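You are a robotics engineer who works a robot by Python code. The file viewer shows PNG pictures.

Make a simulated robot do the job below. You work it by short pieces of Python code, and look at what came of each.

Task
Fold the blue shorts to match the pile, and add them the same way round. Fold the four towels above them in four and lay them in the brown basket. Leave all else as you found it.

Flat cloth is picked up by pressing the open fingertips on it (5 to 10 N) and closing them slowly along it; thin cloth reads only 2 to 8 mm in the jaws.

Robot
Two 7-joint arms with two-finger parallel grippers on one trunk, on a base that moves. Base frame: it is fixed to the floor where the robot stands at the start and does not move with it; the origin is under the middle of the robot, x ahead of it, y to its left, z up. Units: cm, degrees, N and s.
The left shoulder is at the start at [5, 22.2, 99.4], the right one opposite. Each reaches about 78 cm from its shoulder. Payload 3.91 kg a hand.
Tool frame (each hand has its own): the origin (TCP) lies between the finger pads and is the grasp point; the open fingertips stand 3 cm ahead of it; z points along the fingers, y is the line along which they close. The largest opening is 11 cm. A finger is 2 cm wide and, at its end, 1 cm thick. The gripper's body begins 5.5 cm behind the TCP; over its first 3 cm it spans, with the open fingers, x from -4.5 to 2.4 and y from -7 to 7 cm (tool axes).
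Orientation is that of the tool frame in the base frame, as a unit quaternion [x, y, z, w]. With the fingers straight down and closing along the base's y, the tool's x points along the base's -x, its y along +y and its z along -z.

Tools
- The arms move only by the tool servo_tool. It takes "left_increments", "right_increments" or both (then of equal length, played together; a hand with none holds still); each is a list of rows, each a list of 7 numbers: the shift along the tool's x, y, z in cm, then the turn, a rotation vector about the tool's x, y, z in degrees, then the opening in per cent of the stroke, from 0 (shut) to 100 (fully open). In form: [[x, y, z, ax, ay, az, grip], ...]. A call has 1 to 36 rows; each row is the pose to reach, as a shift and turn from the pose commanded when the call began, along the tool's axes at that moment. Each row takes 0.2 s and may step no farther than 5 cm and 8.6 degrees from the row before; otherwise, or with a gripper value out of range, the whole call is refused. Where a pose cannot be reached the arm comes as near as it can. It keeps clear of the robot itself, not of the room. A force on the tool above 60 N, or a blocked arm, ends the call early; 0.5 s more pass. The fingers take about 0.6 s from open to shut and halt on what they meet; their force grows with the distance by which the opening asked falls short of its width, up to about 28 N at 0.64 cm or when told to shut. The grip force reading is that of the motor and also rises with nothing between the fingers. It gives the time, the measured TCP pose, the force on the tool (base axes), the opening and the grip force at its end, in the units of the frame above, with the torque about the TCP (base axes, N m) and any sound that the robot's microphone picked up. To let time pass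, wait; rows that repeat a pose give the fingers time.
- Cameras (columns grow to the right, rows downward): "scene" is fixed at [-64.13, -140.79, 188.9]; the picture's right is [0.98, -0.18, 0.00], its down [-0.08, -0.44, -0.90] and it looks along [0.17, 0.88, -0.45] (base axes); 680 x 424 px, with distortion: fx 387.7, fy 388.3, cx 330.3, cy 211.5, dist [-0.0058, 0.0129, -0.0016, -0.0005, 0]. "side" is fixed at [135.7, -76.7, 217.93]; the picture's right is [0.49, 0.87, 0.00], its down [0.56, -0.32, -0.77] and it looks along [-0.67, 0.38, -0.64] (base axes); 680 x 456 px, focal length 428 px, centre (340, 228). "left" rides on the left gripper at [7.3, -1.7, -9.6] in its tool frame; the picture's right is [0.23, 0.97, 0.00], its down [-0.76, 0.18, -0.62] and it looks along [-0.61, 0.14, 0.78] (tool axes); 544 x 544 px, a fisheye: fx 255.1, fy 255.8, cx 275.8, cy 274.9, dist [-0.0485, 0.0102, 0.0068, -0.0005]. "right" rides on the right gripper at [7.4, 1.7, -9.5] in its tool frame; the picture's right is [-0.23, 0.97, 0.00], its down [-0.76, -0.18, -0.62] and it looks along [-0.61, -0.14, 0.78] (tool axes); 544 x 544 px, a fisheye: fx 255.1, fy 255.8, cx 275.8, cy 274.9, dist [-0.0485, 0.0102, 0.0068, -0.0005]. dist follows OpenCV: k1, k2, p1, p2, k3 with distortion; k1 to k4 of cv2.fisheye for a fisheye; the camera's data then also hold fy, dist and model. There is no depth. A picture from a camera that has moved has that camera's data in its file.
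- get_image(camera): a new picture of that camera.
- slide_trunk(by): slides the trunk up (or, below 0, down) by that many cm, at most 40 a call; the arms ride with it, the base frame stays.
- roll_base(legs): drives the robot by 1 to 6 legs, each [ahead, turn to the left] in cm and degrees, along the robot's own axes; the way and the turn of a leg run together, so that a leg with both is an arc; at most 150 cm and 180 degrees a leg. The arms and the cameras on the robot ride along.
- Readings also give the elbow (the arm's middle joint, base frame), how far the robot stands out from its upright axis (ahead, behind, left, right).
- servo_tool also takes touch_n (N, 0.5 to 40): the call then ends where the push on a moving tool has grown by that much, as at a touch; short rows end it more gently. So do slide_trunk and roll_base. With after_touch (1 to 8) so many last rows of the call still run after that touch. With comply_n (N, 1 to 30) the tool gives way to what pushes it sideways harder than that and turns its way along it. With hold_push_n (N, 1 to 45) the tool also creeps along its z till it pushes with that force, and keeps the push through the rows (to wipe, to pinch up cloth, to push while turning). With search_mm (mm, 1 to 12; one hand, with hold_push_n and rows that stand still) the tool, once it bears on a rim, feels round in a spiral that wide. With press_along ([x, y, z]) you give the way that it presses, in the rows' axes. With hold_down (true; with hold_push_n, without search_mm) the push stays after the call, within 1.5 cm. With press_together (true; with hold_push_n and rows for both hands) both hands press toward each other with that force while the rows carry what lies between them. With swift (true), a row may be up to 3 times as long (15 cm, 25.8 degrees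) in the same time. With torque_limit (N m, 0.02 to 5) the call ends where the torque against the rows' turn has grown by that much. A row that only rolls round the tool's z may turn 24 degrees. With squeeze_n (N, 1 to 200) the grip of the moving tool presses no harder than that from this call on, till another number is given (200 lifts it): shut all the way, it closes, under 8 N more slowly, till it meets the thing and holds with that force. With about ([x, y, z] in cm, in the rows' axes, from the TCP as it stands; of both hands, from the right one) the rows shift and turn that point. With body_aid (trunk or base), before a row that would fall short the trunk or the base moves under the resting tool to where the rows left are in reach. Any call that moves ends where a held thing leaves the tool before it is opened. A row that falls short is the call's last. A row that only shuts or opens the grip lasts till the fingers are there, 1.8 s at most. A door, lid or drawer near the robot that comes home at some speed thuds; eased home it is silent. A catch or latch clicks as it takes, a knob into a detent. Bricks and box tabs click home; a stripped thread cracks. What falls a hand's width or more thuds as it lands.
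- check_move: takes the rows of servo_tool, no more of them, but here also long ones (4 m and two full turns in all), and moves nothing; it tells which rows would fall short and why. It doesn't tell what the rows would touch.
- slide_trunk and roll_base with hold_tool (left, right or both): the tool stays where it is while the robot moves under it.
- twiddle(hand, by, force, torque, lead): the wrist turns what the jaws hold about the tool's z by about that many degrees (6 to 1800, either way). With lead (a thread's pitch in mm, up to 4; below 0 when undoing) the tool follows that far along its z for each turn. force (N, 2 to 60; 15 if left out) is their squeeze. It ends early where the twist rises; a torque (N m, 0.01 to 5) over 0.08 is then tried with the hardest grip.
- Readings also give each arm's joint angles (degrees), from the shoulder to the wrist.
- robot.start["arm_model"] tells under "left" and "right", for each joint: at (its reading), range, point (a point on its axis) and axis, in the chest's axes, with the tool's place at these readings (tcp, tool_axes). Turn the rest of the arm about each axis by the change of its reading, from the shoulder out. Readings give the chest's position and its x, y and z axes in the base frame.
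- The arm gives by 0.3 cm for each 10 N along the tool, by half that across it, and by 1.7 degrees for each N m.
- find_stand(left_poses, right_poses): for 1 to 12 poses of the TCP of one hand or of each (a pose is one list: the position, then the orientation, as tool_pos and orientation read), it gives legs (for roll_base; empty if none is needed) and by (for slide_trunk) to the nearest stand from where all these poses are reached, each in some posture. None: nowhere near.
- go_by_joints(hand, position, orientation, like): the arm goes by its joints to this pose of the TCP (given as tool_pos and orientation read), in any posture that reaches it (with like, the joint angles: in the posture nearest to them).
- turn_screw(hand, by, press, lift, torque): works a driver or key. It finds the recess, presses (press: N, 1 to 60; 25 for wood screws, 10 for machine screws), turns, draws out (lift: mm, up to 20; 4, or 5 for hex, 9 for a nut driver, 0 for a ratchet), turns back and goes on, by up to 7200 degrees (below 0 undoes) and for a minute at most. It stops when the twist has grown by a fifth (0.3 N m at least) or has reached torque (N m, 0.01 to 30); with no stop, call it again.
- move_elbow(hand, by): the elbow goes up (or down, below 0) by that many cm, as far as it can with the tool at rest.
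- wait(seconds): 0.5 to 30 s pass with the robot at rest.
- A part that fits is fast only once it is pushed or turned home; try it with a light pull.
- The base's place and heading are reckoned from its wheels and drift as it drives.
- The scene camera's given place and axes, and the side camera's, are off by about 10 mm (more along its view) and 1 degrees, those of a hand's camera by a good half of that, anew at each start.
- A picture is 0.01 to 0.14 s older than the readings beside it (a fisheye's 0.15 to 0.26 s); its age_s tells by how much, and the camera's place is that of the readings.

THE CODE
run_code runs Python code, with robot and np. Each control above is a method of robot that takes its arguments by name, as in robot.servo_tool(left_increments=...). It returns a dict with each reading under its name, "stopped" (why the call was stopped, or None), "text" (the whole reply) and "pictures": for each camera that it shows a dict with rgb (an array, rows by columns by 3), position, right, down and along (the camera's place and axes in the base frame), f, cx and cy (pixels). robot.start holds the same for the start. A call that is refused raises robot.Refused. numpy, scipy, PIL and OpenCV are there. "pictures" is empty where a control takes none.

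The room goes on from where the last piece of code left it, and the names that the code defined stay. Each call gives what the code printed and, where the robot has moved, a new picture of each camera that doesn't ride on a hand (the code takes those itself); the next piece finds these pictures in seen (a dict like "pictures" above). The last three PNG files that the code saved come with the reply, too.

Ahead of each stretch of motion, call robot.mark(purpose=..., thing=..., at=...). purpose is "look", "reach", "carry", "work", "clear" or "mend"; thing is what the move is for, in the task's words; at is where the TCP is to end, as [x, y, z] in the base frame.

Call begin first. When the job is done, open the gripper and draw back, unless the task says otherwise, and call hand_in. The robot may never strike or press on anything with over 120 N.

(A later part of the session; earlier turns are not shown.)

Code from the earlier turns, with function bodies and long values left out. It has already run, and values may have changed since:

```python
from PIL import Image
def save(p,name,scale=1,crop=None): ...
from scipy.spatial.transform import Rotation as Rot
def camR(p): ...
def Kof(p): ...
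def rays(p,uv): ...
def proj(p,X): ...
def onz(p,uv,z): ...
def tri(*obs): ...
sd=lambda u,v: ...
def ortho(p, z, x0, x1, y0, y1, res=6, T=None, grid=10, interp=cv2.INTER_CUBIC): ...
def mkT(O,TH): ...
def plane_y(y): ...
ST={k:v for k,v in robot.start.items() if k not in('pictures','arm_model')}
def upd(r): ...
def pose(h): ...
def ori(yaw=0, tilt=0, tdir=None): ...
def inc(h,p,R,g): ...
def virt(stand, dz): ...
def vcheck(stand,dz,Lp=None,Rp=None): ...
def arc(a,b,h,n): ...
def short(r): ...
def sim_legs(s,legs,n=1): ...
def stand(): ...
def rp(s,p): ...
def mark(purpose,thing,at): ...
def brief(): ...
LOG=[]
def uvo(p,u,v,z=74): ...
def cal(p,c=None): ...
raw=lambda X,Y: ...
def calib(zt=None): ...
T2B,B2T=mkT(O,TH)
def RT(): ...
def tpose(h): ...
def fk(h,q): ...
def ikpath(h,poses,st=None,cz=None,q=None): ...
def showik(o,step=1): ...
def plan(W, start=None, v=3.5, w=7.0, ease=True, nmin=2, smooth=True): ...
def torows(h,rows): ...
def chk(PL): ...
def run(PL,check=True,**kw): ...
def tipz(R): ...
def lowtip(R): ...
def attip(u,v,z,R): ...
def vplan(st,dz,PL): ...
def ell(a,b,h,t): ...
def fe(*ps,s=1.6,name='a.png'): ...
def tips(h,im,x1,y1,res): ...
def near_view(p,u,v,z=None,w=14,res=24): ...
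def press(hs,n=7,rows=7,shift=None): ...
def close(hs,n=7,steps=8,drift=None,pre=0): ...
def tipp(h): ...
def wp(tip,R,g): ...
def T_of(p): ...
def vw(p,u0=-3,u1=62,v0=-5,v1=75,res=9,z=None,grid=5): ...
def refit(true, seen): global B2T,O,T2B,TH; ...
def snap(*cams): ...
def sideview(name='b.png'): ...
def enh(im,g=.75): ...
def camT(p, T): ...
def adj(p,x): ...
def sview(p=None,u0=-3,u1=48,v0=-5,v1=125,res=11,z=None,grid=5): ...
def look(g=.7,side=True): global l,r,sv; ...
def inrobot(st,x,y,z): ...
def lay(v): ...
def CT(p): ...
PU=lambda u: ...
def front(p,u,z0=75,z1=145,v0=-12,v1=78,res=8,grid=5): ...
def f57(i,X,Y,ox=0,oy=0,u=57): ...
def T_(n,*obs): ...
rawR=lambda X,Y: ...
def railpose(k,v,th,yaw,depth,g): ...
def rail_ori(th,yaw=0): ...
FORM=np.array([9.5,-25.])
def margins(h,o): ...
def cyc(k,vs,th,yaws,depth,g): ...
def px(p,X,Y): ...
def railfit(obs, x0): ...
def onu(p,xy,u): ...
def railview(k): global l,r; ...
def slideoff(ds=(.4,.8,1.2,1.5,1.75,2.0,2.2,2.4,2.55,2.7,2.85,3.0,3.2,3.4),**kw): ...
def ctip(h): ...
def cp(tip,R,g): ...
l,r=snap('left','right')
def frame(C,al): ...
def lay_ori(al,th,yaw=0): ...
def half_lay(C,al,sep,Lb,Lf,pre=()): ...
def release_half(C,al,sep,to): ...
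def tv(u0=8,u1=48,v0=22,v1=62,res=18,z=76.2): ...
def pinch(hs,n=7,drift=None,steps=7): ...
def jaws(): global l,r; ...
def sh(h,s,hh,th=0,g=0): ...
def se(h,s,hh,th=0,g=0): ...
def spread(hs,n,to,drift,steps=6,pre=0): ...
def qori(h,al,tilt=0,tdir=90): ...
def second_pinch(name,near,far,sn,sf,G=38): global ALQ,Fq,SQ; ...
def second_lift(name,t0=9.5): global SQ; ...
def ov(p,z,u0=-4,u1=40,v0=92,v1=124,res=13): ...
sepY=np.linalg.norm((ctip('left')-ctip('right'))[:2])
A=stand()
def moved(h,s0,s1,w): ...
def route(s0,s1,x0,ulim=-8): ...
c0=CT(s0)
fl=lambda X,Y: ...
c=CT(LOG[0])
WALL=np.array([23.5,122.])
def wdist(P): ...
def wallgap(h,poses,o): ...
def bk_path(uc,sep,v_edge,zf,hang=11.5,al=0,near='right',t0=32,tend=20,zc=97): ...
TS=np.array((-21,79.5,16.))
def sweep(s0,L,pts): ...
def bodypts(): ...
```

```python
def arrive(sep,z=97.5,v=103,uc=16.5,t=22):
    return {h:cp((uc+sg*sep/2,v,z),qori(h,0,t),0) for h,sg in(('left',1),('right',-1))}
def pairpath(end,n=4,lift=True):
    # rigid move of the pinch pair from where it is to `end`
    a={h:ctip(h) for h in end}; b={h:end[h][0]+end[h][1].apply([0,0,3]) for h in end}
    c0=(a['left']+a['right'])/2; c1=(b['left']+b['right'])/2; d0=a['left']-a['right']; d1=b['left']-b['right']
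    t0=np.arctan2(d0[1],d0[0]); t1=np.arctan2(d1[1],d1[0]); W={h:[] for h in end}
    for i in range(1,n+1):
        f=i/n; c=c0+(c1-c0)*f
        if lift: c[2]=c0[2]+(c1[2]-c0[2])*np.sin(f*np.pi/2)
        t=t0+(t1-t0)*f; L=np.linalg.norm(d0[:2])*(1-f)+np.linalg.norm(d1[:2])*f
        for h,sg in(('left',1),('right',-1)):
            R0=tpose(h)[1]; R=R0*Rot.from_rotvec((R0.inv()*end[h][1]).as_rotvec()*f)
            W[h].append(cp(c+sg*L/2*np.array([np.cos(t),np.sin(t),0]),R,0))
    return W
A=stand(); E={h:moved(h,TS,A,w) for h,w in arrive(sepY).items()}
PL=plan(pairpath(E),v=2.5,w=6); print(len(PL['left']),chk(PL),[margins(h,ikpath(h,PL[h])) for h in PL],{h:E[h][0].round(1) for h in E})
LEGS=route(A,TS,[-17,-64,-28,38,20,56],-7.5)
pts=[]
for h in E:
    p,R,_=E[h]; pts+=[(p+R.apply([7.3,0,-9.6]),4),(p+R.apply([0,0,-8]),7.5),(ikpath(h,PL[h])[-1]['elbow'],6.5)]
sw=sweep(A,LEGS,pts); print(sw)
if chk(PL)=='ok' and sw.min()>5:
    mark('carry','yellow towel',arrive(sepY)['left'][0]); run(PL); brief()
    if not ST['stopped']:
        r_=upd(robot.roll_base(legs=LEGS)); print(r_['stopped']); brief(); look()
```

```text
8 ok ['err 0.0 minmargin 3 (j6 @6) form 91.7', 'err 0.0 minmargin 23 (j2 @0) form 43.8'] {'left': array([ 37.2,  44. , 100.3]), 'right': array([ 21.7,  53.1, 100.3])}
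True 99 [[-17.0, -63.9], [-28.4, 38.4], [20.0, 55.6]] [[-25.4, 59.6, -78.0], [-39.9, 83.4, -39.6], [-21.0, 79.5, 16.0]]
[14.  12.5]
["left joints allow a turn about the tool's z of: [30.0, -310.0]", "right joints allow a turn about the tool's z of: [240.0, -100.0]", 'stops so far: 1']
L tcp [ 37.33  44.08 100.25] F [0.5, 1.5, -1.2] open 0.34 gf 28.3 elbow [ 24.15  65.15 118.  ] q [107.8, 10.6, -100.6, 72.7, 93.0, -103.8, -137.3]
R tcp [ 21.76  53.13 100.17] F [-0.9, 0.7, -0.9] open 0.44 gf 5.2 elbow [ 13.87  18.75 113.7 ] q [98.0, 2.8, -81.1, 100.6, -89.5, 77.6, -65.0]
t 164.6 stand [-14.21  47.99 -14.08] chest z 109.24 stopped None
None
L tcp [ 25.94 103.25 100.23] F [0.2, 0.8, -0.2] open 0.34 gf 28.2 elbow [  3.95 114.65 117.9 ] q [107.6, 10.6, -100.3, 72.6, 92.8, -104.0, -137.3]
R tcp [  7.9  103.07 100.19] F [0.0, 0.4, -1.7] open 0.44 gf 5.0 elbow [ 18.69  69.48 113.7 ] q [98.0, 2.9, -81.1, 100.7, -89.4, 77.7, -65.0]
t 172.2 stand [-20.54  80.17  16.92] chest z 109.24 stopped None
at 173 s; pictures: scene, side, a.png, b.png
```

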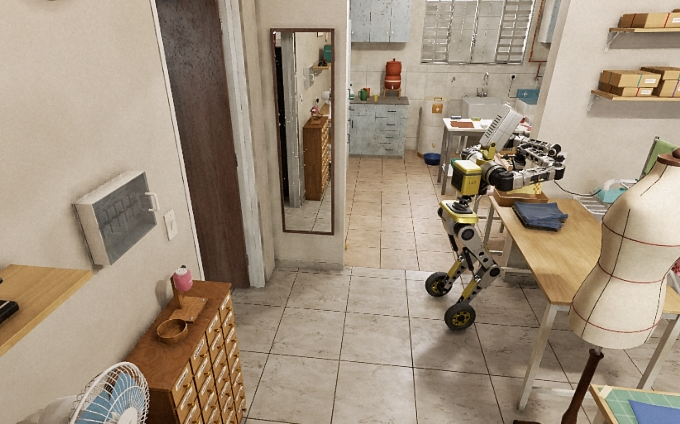

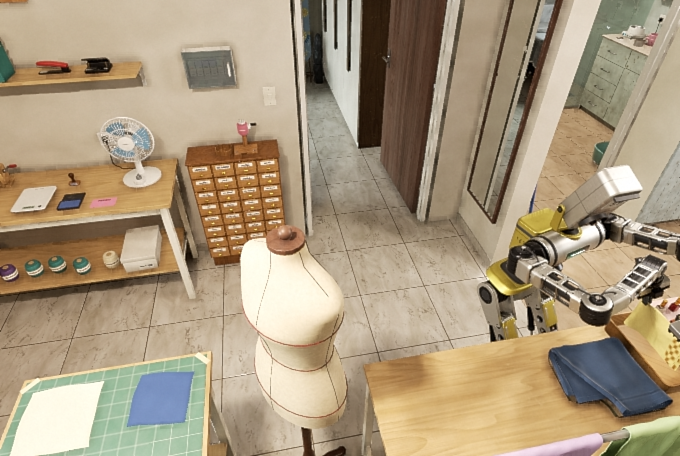

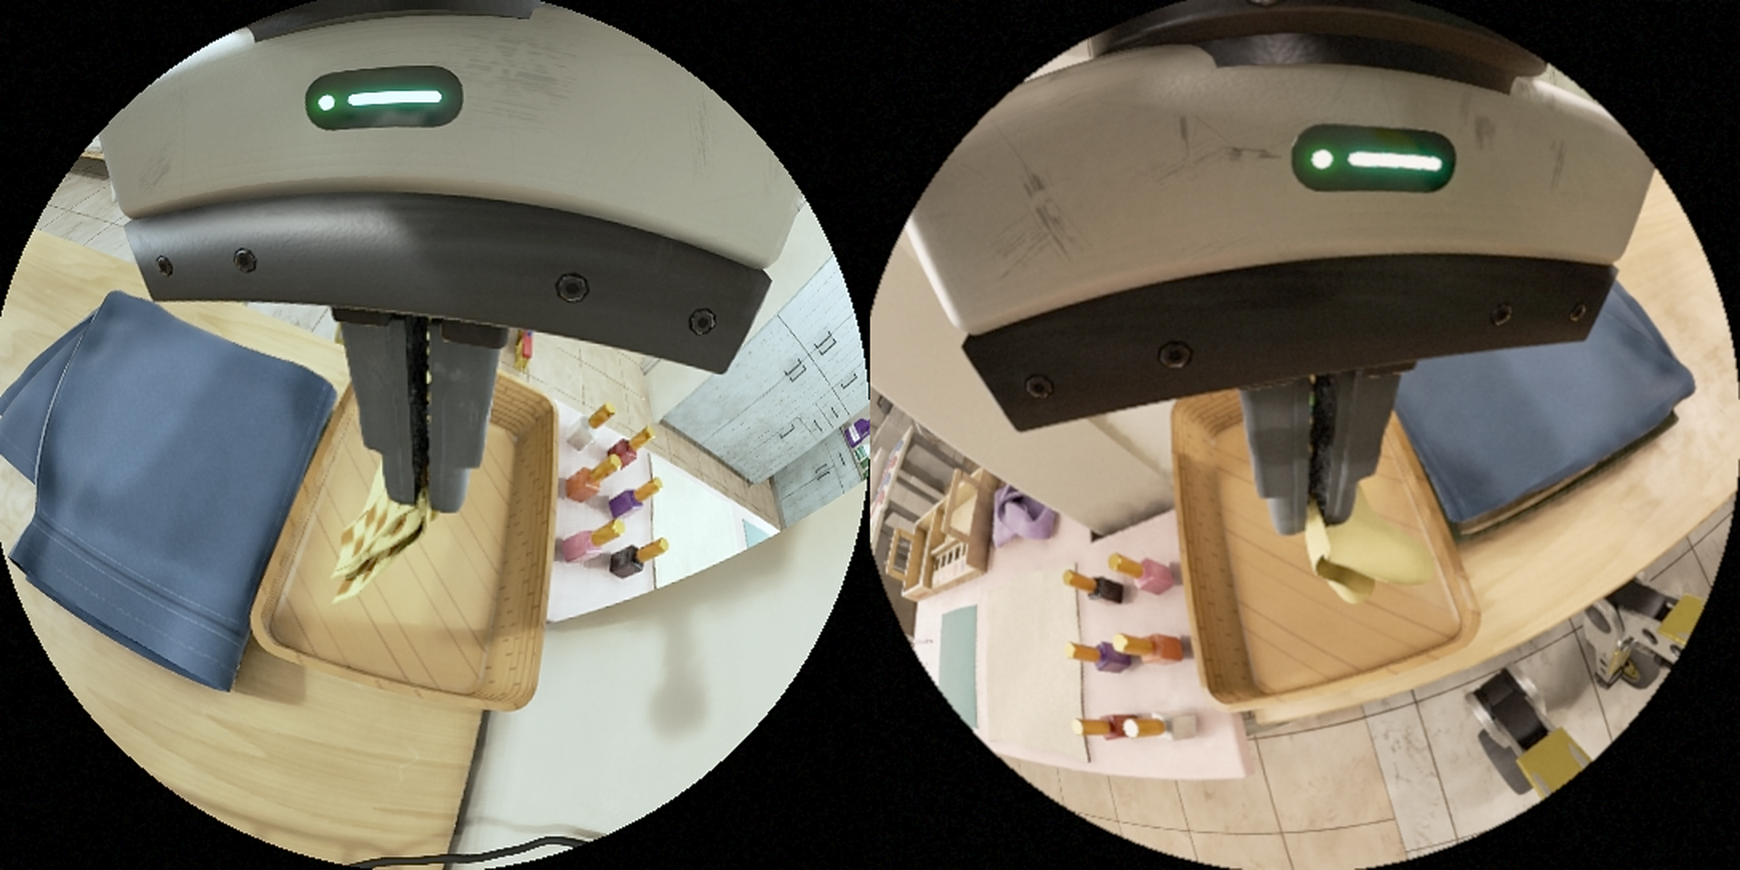

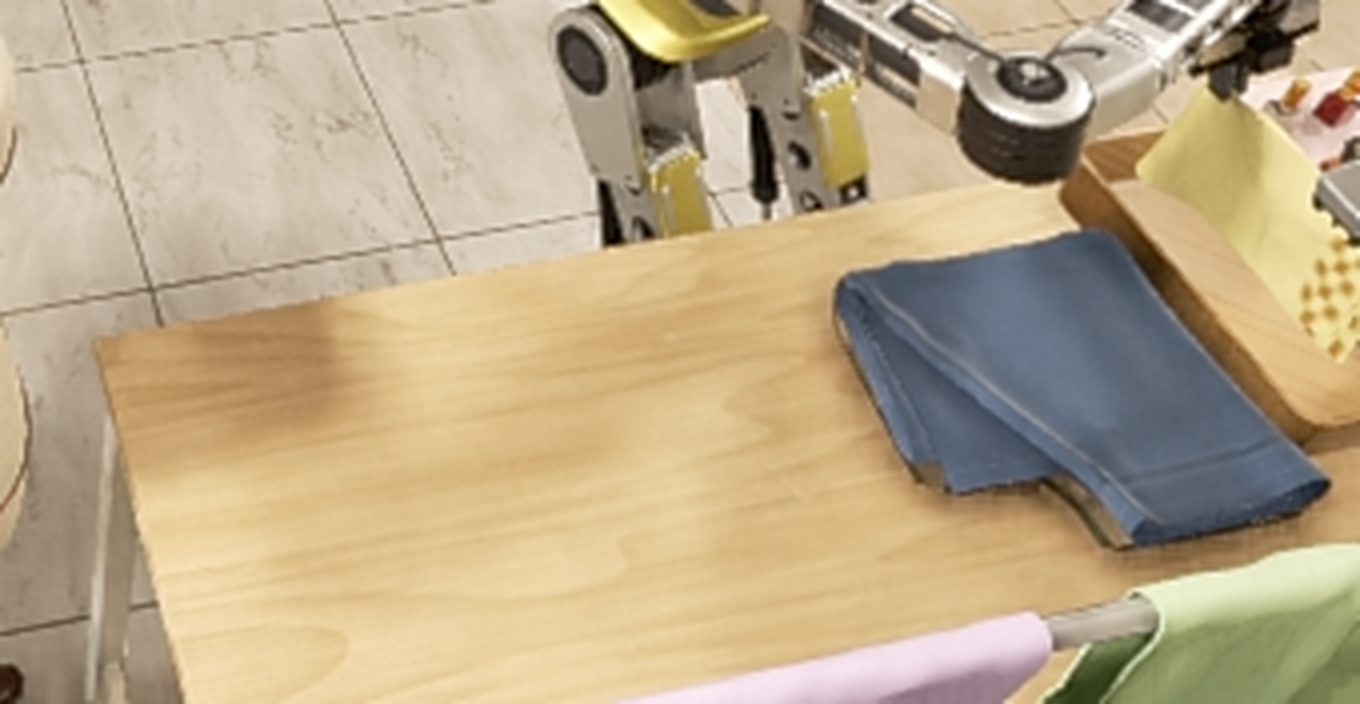

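```python
save(np.hstack([ov(l,82.5,-6,42,90,128,20),ov(r,82.5,-6,42,90,128,20)]),'a.png')
save(np.hstack([ov(l,76.2,-6,42,90,128,20),ov(r,76.2,-6,42,90,128,20)]),'b.png')
```

```text
at 173 s; pictures: a.png, b.png
```

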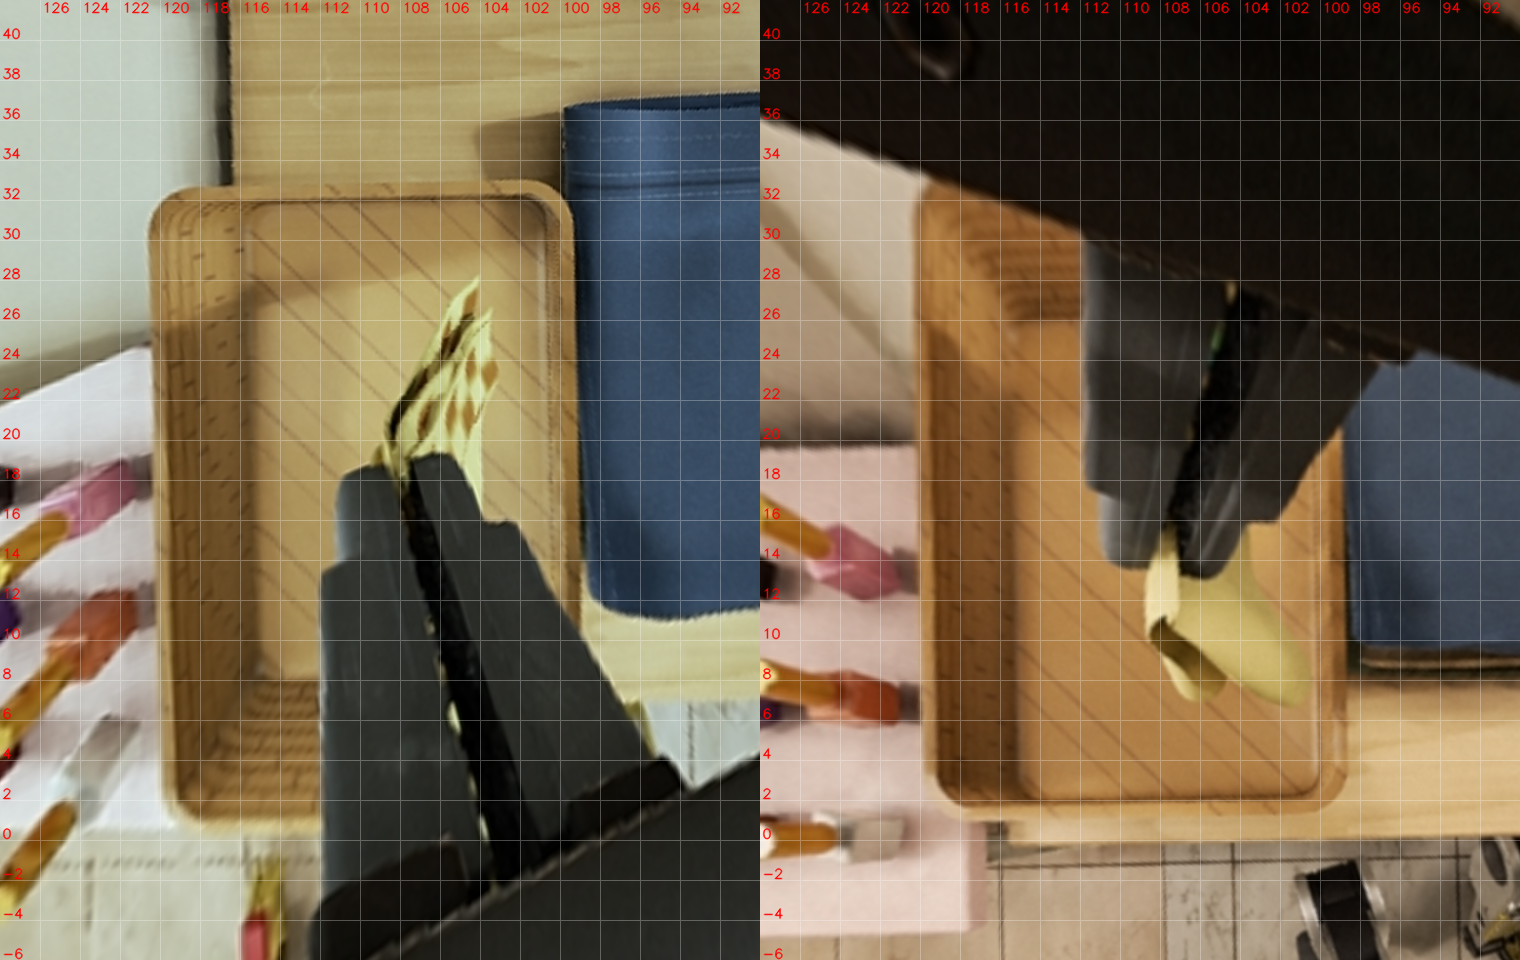

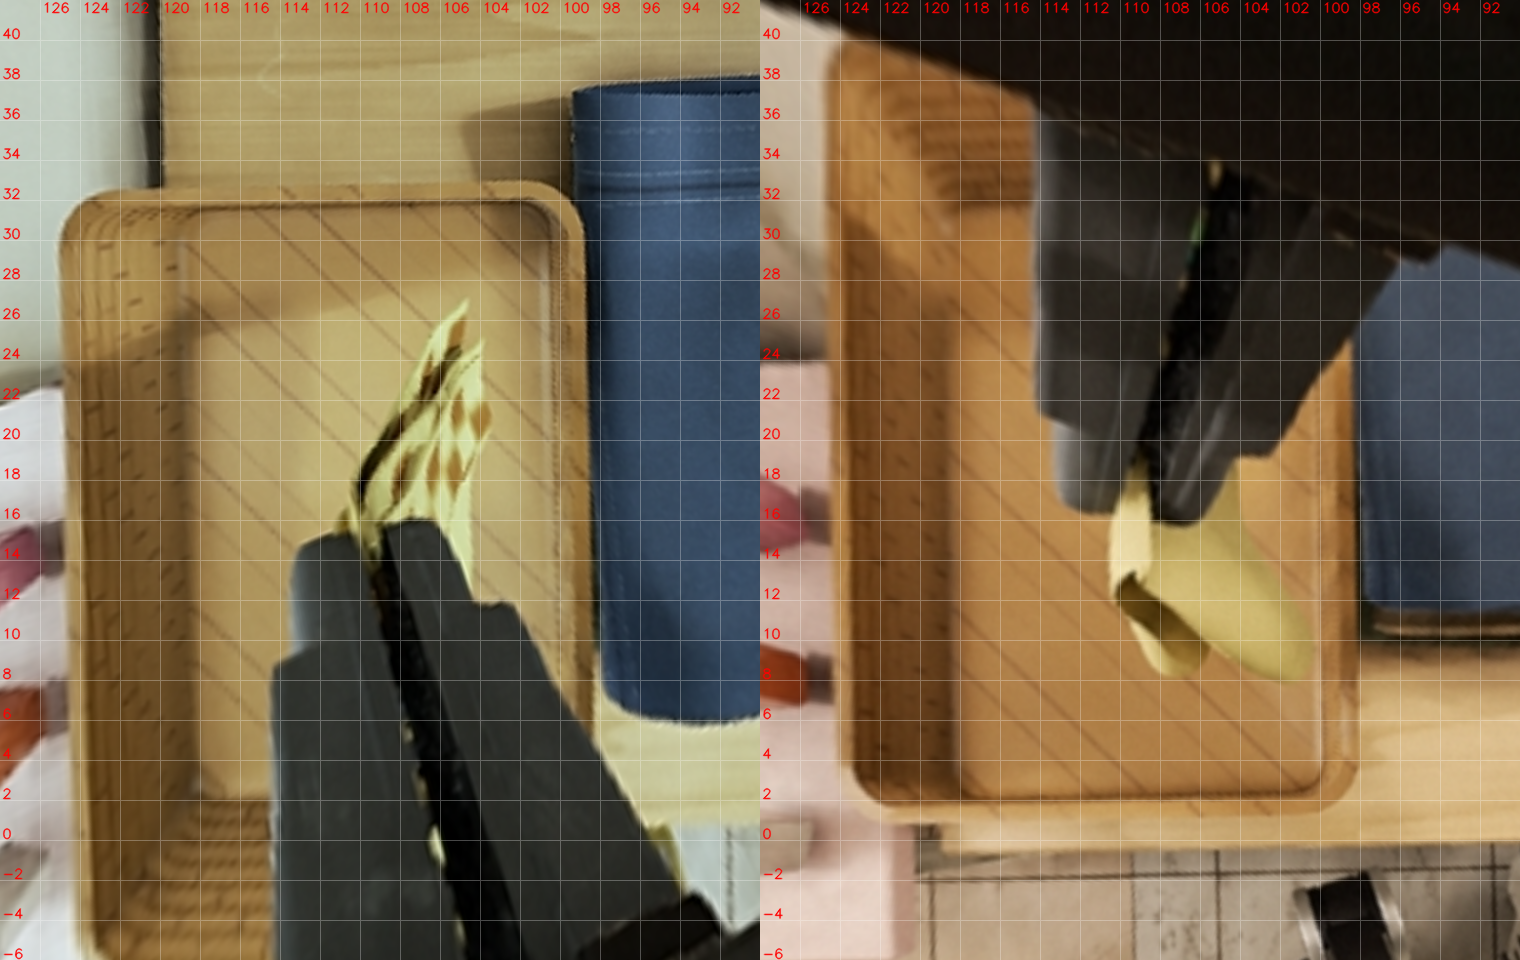

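```python
WALL=np.array([23.,120.8])
def bk_lay(uc,sep,vL,zf,hang=11.5,al=1.,tend=17,t0=32):
    F=frame((uc,vL),al); dz=zf-75.9
    pts=[(-3.2,hang+7,28),(0,hang+2.6,t0),(0,hang+.3,t0),(-2.7,hang-1.6,t0-2),(-6,hang*.626,27),(-9.3,hang*.34,22),(-hang-.1,1.2,tend)]
    return {h:[cp(F(sg*sep/2,t,hh+dz),qori(h,al,tl),0) for t,hh,tl in pts] for h,sg in(('left',1),('right',-1))}
W=bk_lay(16.9,sepY,116.2,76.4); PL=plan(W,v=1.9,w=5); o={h:ikpath(h,PL[h]) for h in PL}
print(len(PL['left']),chk(PL),[margins(h,o[h]) for h in PL],wallgap('left',PL['left'],o['left']))
if chk(PL)=='ok' and wallgap('left',PL['left'],o['left'])>2.3:
    mark('carry','yellow towel',W['left'][-1][0]); run(PL); brief(); look()
```

```text
18 ok ['err 0.0 minmargin 11 (j6 @0) form 140.3', 'err 0.0 minmargin 11 (j2 @8) form 95.8'] 2.969359442734685
["left joints allow a turn about the tool's z of: [30.0, -310.0]", "right joints allow a turn about the tool's z of: [270.0, -110.0]", 'stops so far: 1']
L tcp [ 26.09 103.86  80.62] F [0.7, 2.0, 2.2] open 0.34 gf 27.7 elbow [  4.76 115.68 107.3 ] q [87.3, 11.8, -107.0, 71.7, 80.9, -84.7, -133.5]
R tcp [  8.14 103.5   80.53] F [1.0, 0.5, 0.6] open 0.47 gf 5.9 elbow [ 17.99  71.46 104.6 ] q [81.8, -1.2, -102.2, 94.4, -106.7, 63.4, -64.4]
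t 178.3 stand [-20.53  80.18  16.92] chest z 109.28 stopped None
at 178 s; pictures: scene, side, a.png, b.png
```

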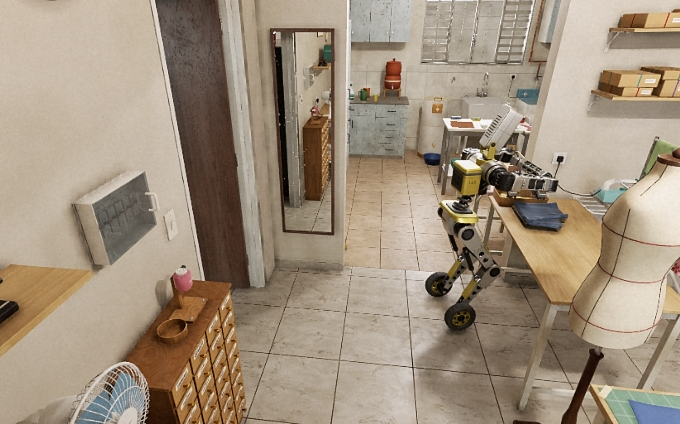

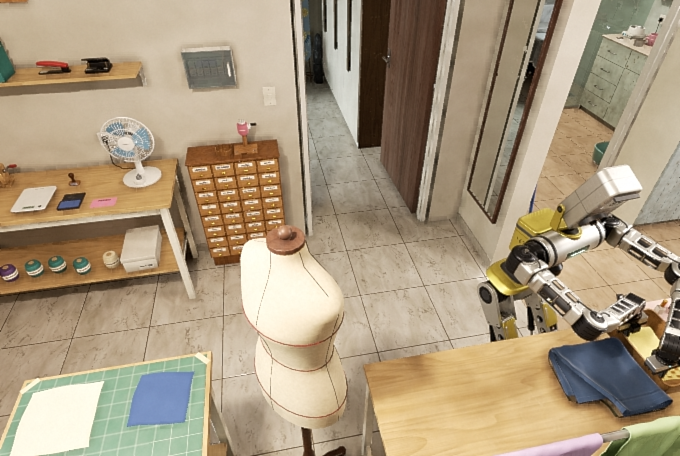

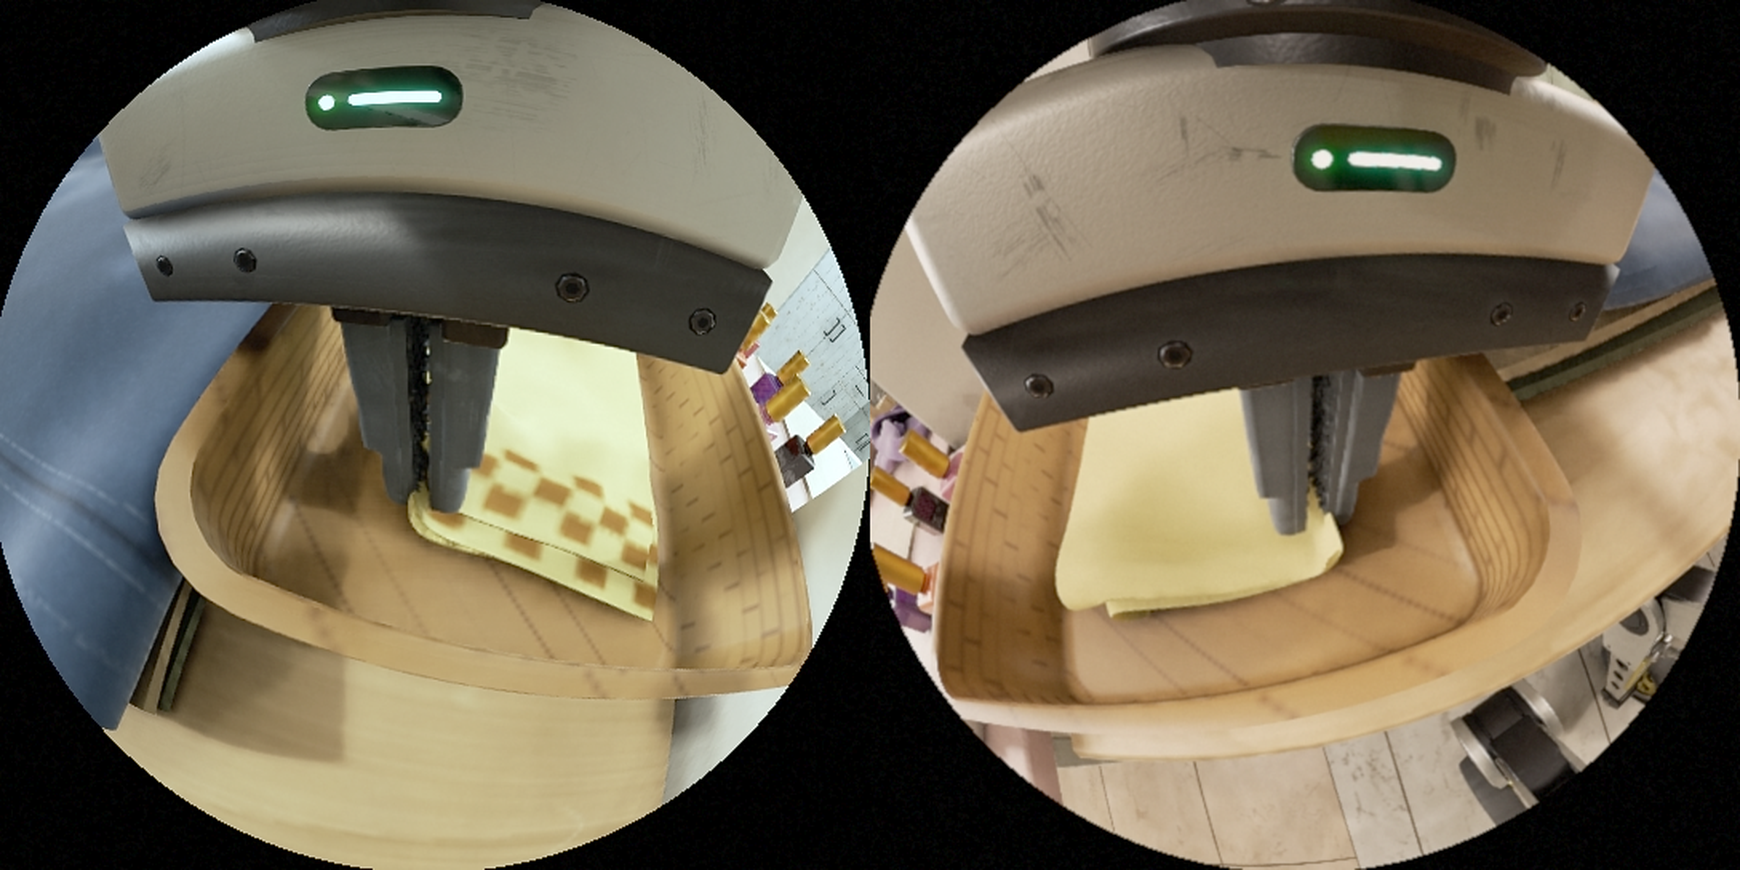

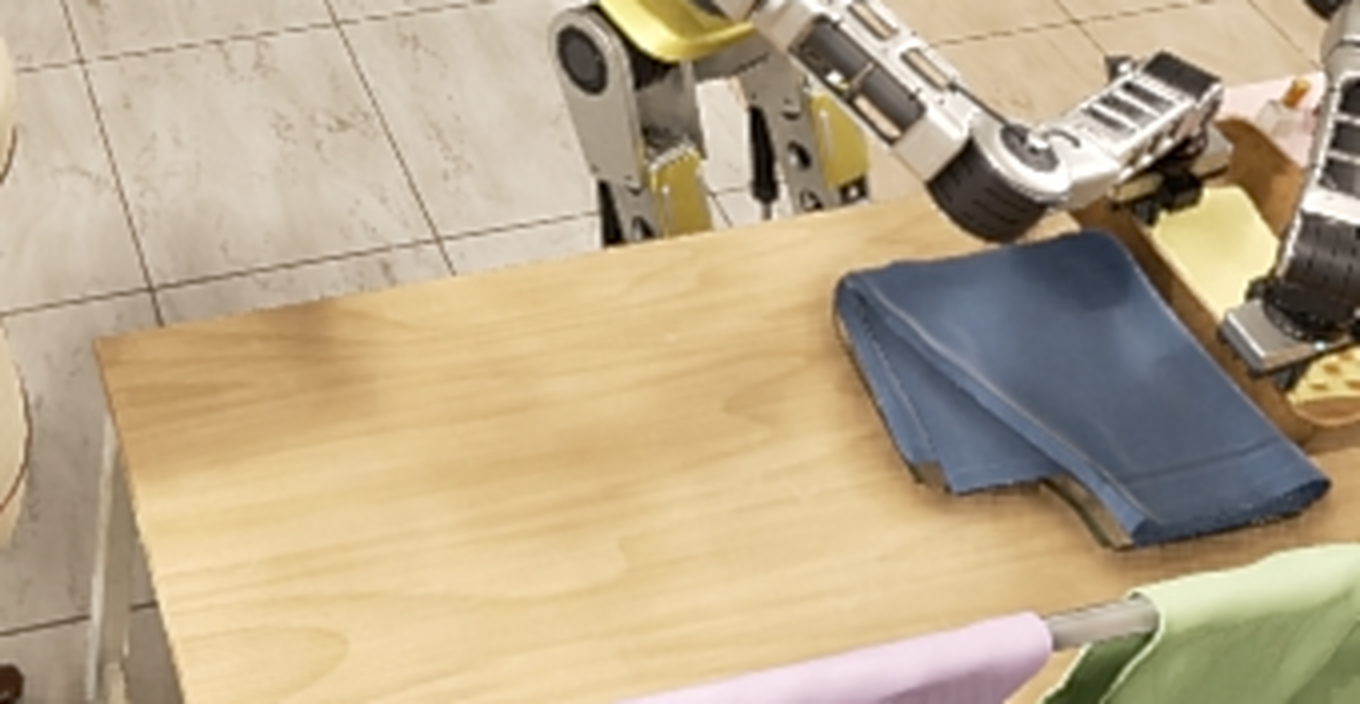

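```python
save(np.hstack([ov(l,76.8,14,38,94,124,26),ov(r,76.8,-4,20,94,124,26)]),'b.png')
jaws()
```

```text
at 178 s; pictures: b.png, a.png
```

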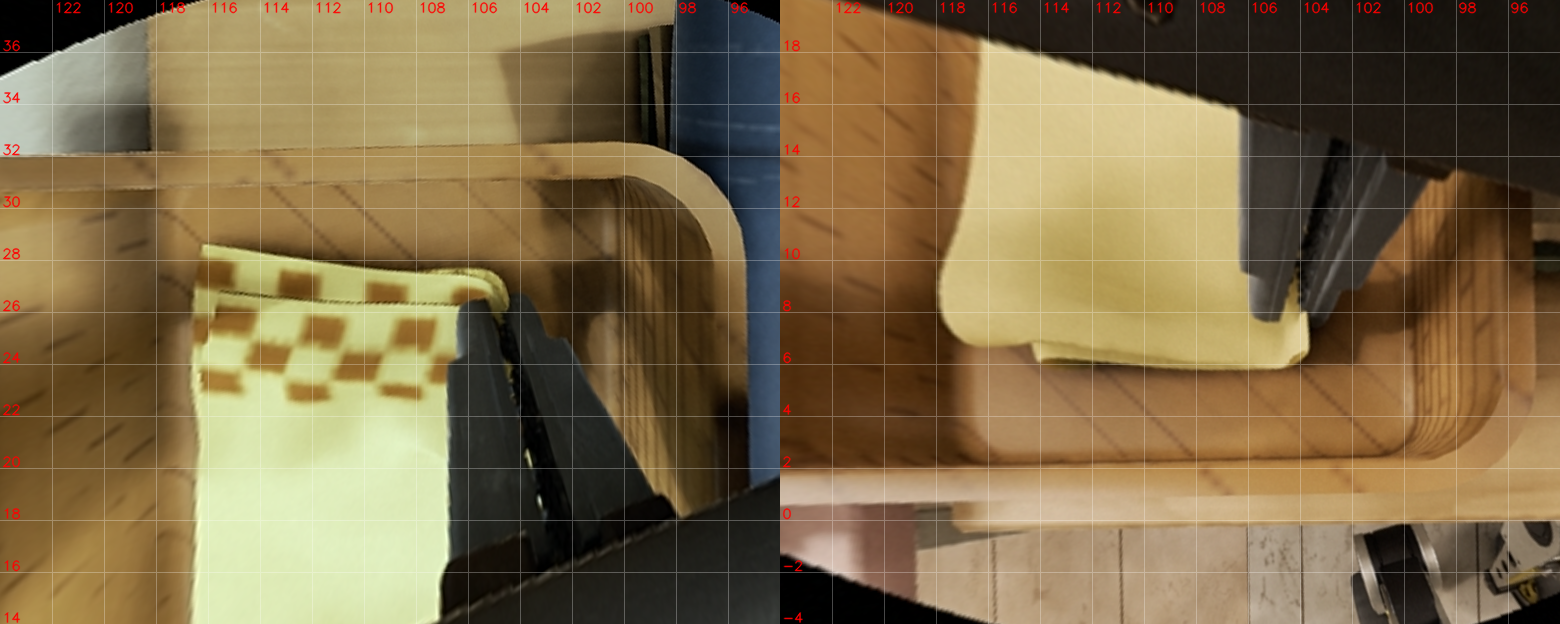

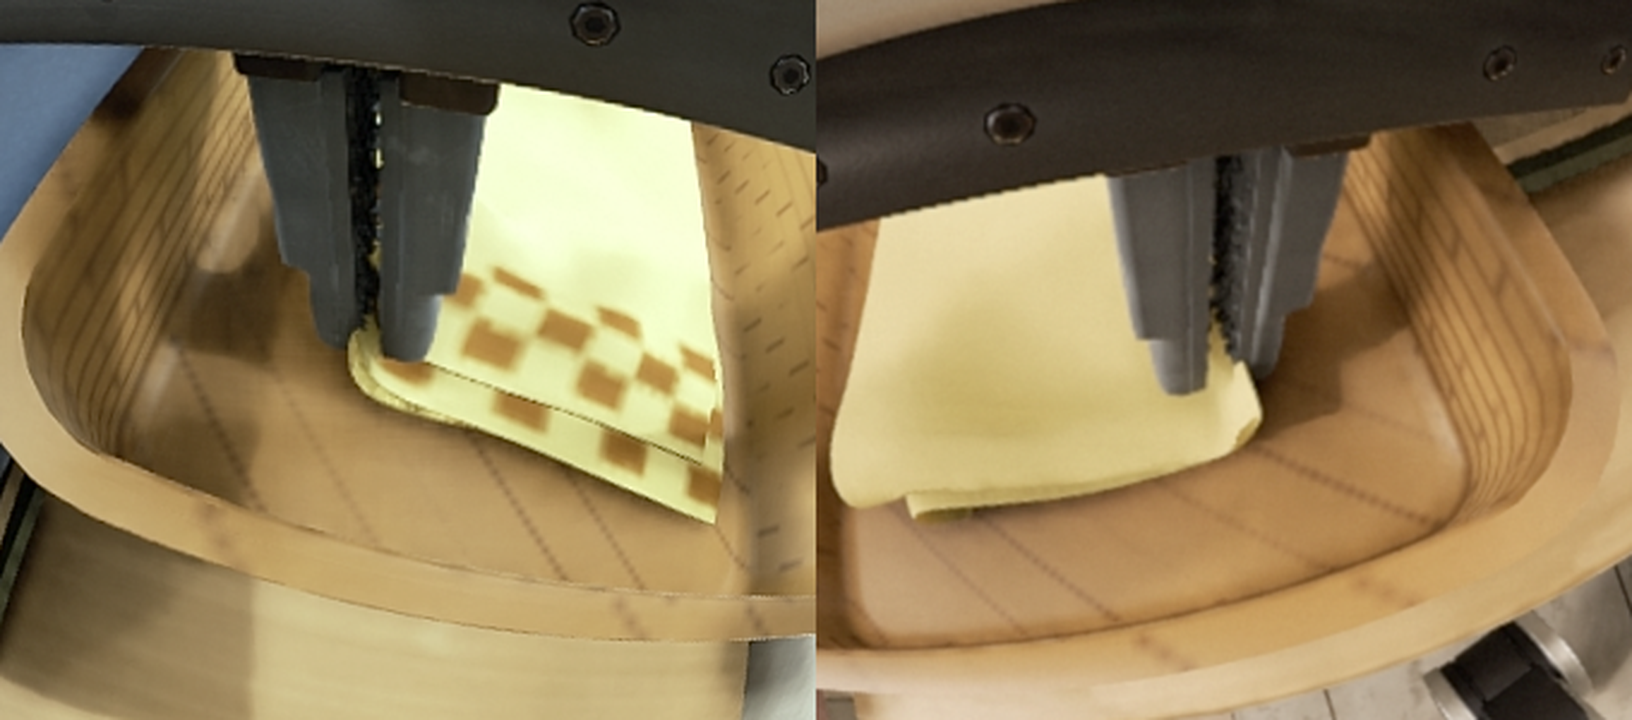

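```python
def bk_release(al=1.,up=11,g=15,tl=17):
    A_={};B_={}
    for h in('left','right'):
        c=ctip(h)
        A_[h]=[cp(c+[0,.1,.1],qori(h,al,tl-1),g),cp(c+[0,-.9,1.3],qori(h,al,tl-4),g)]
        B_[h]=[cp(c+[0,-1.4,3.6],qori(h,al,tl-5),g),cp(c+[0,0,up],qori(h,al,tl-5),g+10)]
    Pa=plan(A_,v=.6,ease=False,nmin=5); Pb=plan(B_,start={h:Pa[h][-1] for h in Pa},v=2.5)
    return {h:Pa[h]+Pb[h] for h in Pa}
PL=bk_release(); mark('clear','yellow towel',PL['left'][-1][0]); run(PL); brief(); look(side=False)
save(np.hstack([ov(l,76.8,0,36,96,122,24),ov(r,76.8,0,36,96,122,24)]),'b.png')
```

```text
["left joints allow a turn about the tool's z of: [30.0, -310.0]", "right joints allow a turn about the tool's z of: [240.0, -100.0]", 'stops so far: 1']
L tcp [ 26.02 104.19  91.6 ] F [-0.1, 0.7, -1.4] open 2.81 gf 0.0 elbow [  3.38 118.05 112.7 ] q [97.5, 17.3, -99.7, 77.1, 89.9, -92.4, -136.8]
R tcp [  8.14 103.83  91.54] F [-0.6, 0.5, -1.5] open 2.78 gf 0.1 elbow [ 17.81  72.56 110.8 ] q [93.1, -3.3, -91.3, 93.4, -91.5, 77.0, -67.3]
t 180.8 stand [-20.53  80.18  16.92] chest z 109.25 stopped None
at 181 s; pictures: scene, side, a.png, b.png
```

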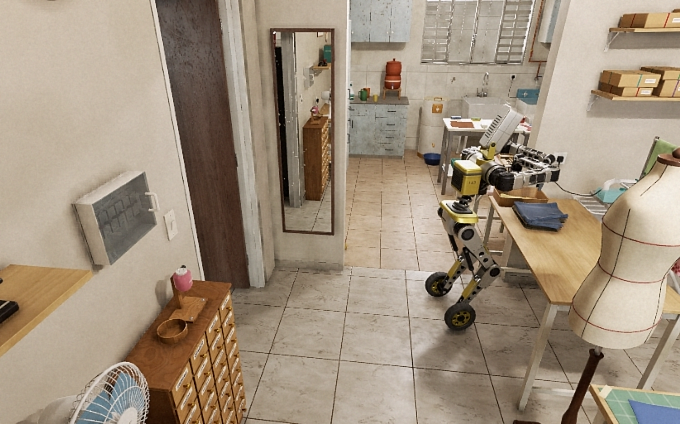

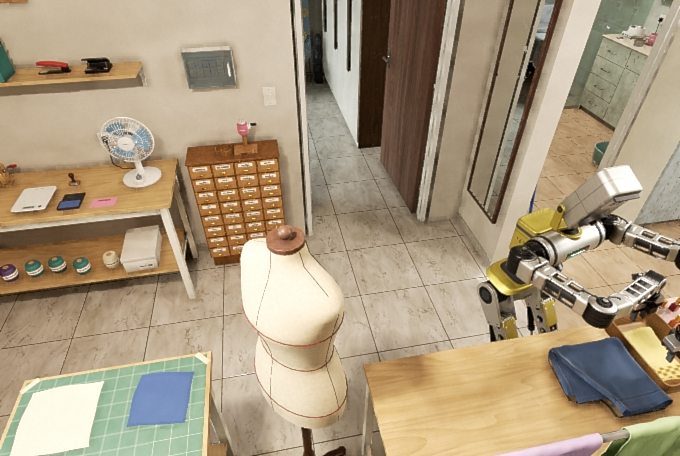

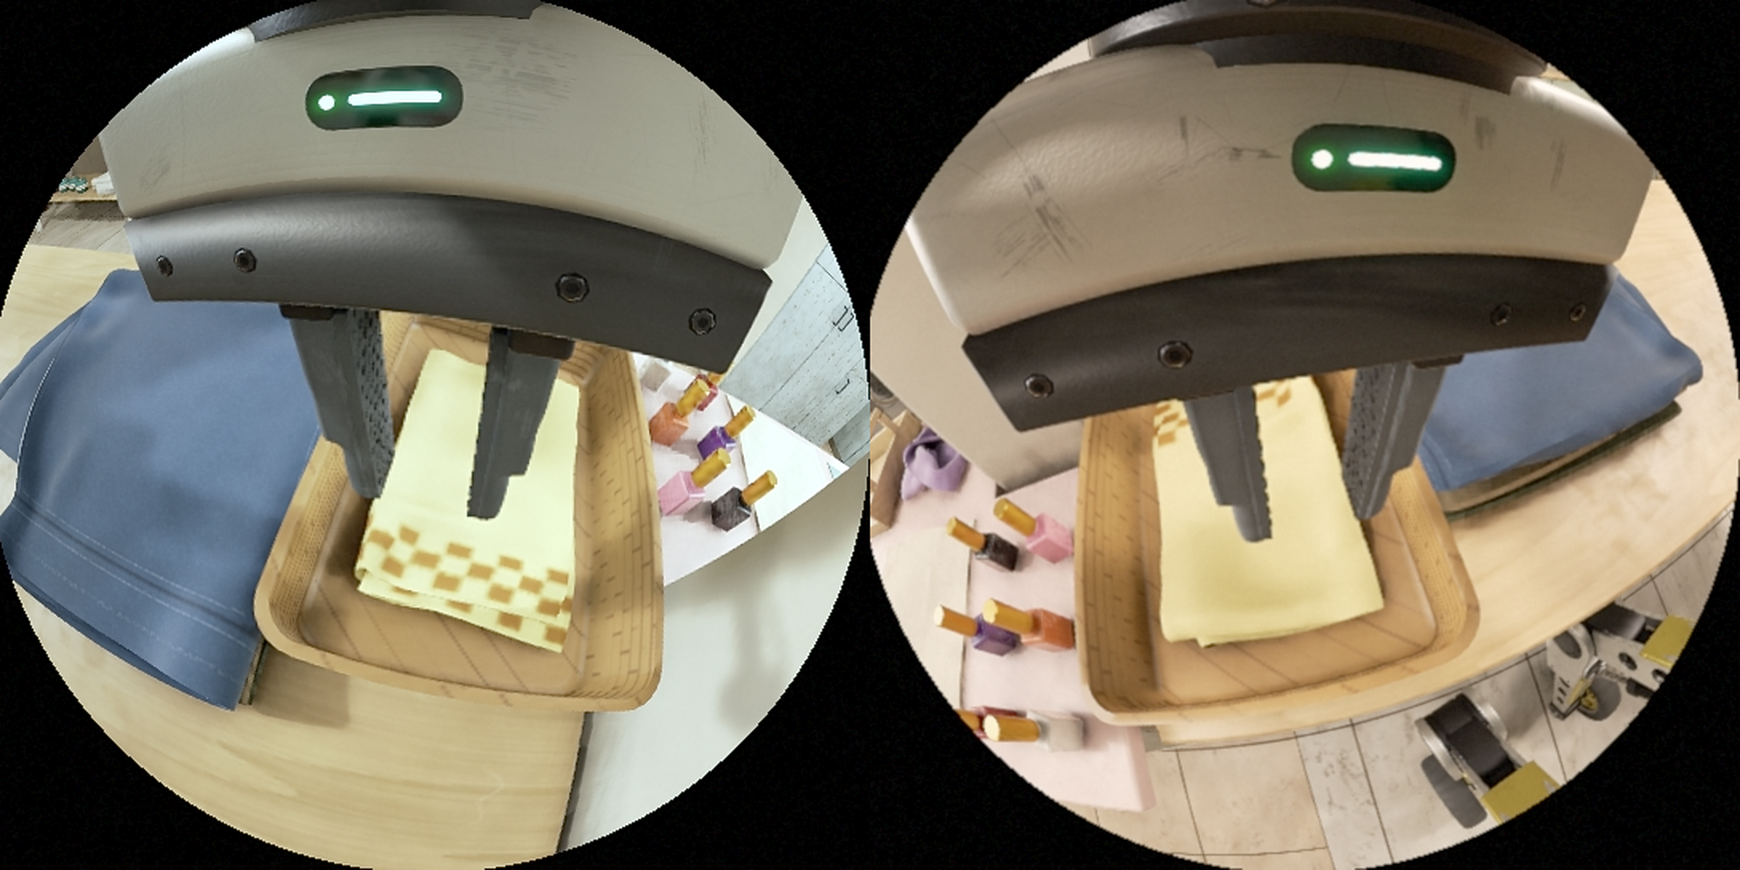

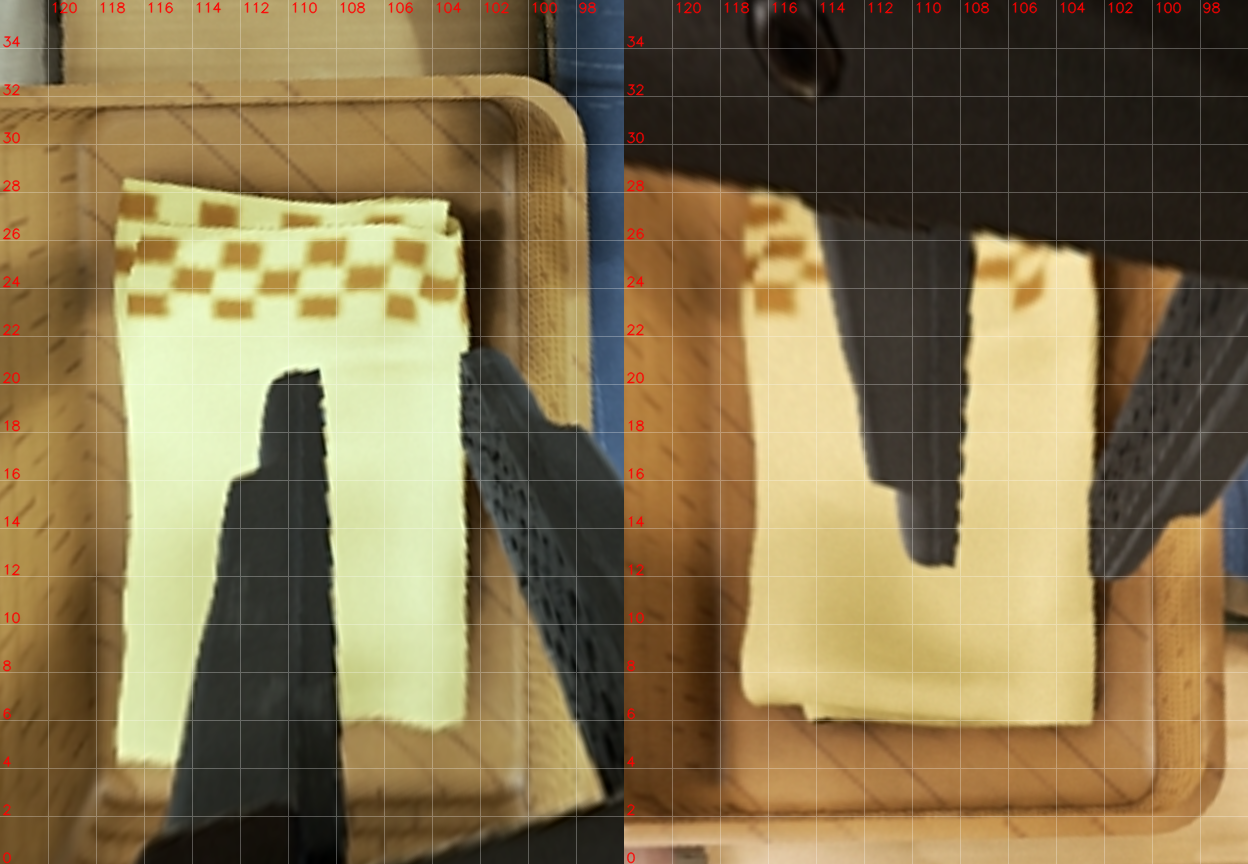

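```python
def crop(i,box=(150,170,450,470),s=2.2): return np.array(Image.fromarray(enh(LOG[i]['rgb'][::-1,::-1],.85)).crop(box).resize((660,660),Image.LANCZOS))
save(np.vstack([np.hstack([crop(i) for i in(54,56,58)]),np.hstack([crop(i,(130,170,430,470)) for i in(55,57,59)])]),'a.png')
for i in range(54,62): print(i,LOG[i]['open'],(LOG[i]['tool'][0]).round(2))
save(np.hstack([front(LOG[i],52,80,140,-5,70,10,2) for i in (50,51)]),'b.png')
```

```text
54 4.08 [128.94  15.01 109.76]
55 3.98 [122.19  -3.77 109.82]
56 1.95 [128.91  15.   109.77]
57 2.03 [122.18  -3.74 109.8 ]
58 0.21 [126.65  16.15 112.4 ]
59 0.31 [119.78  -3.39 112.23]
60 0.21 [115.49  17.21 130.27]
61 0.26 [108.67  -1.96 130.29]
at 181 s; pictures: a.png, b.png
```

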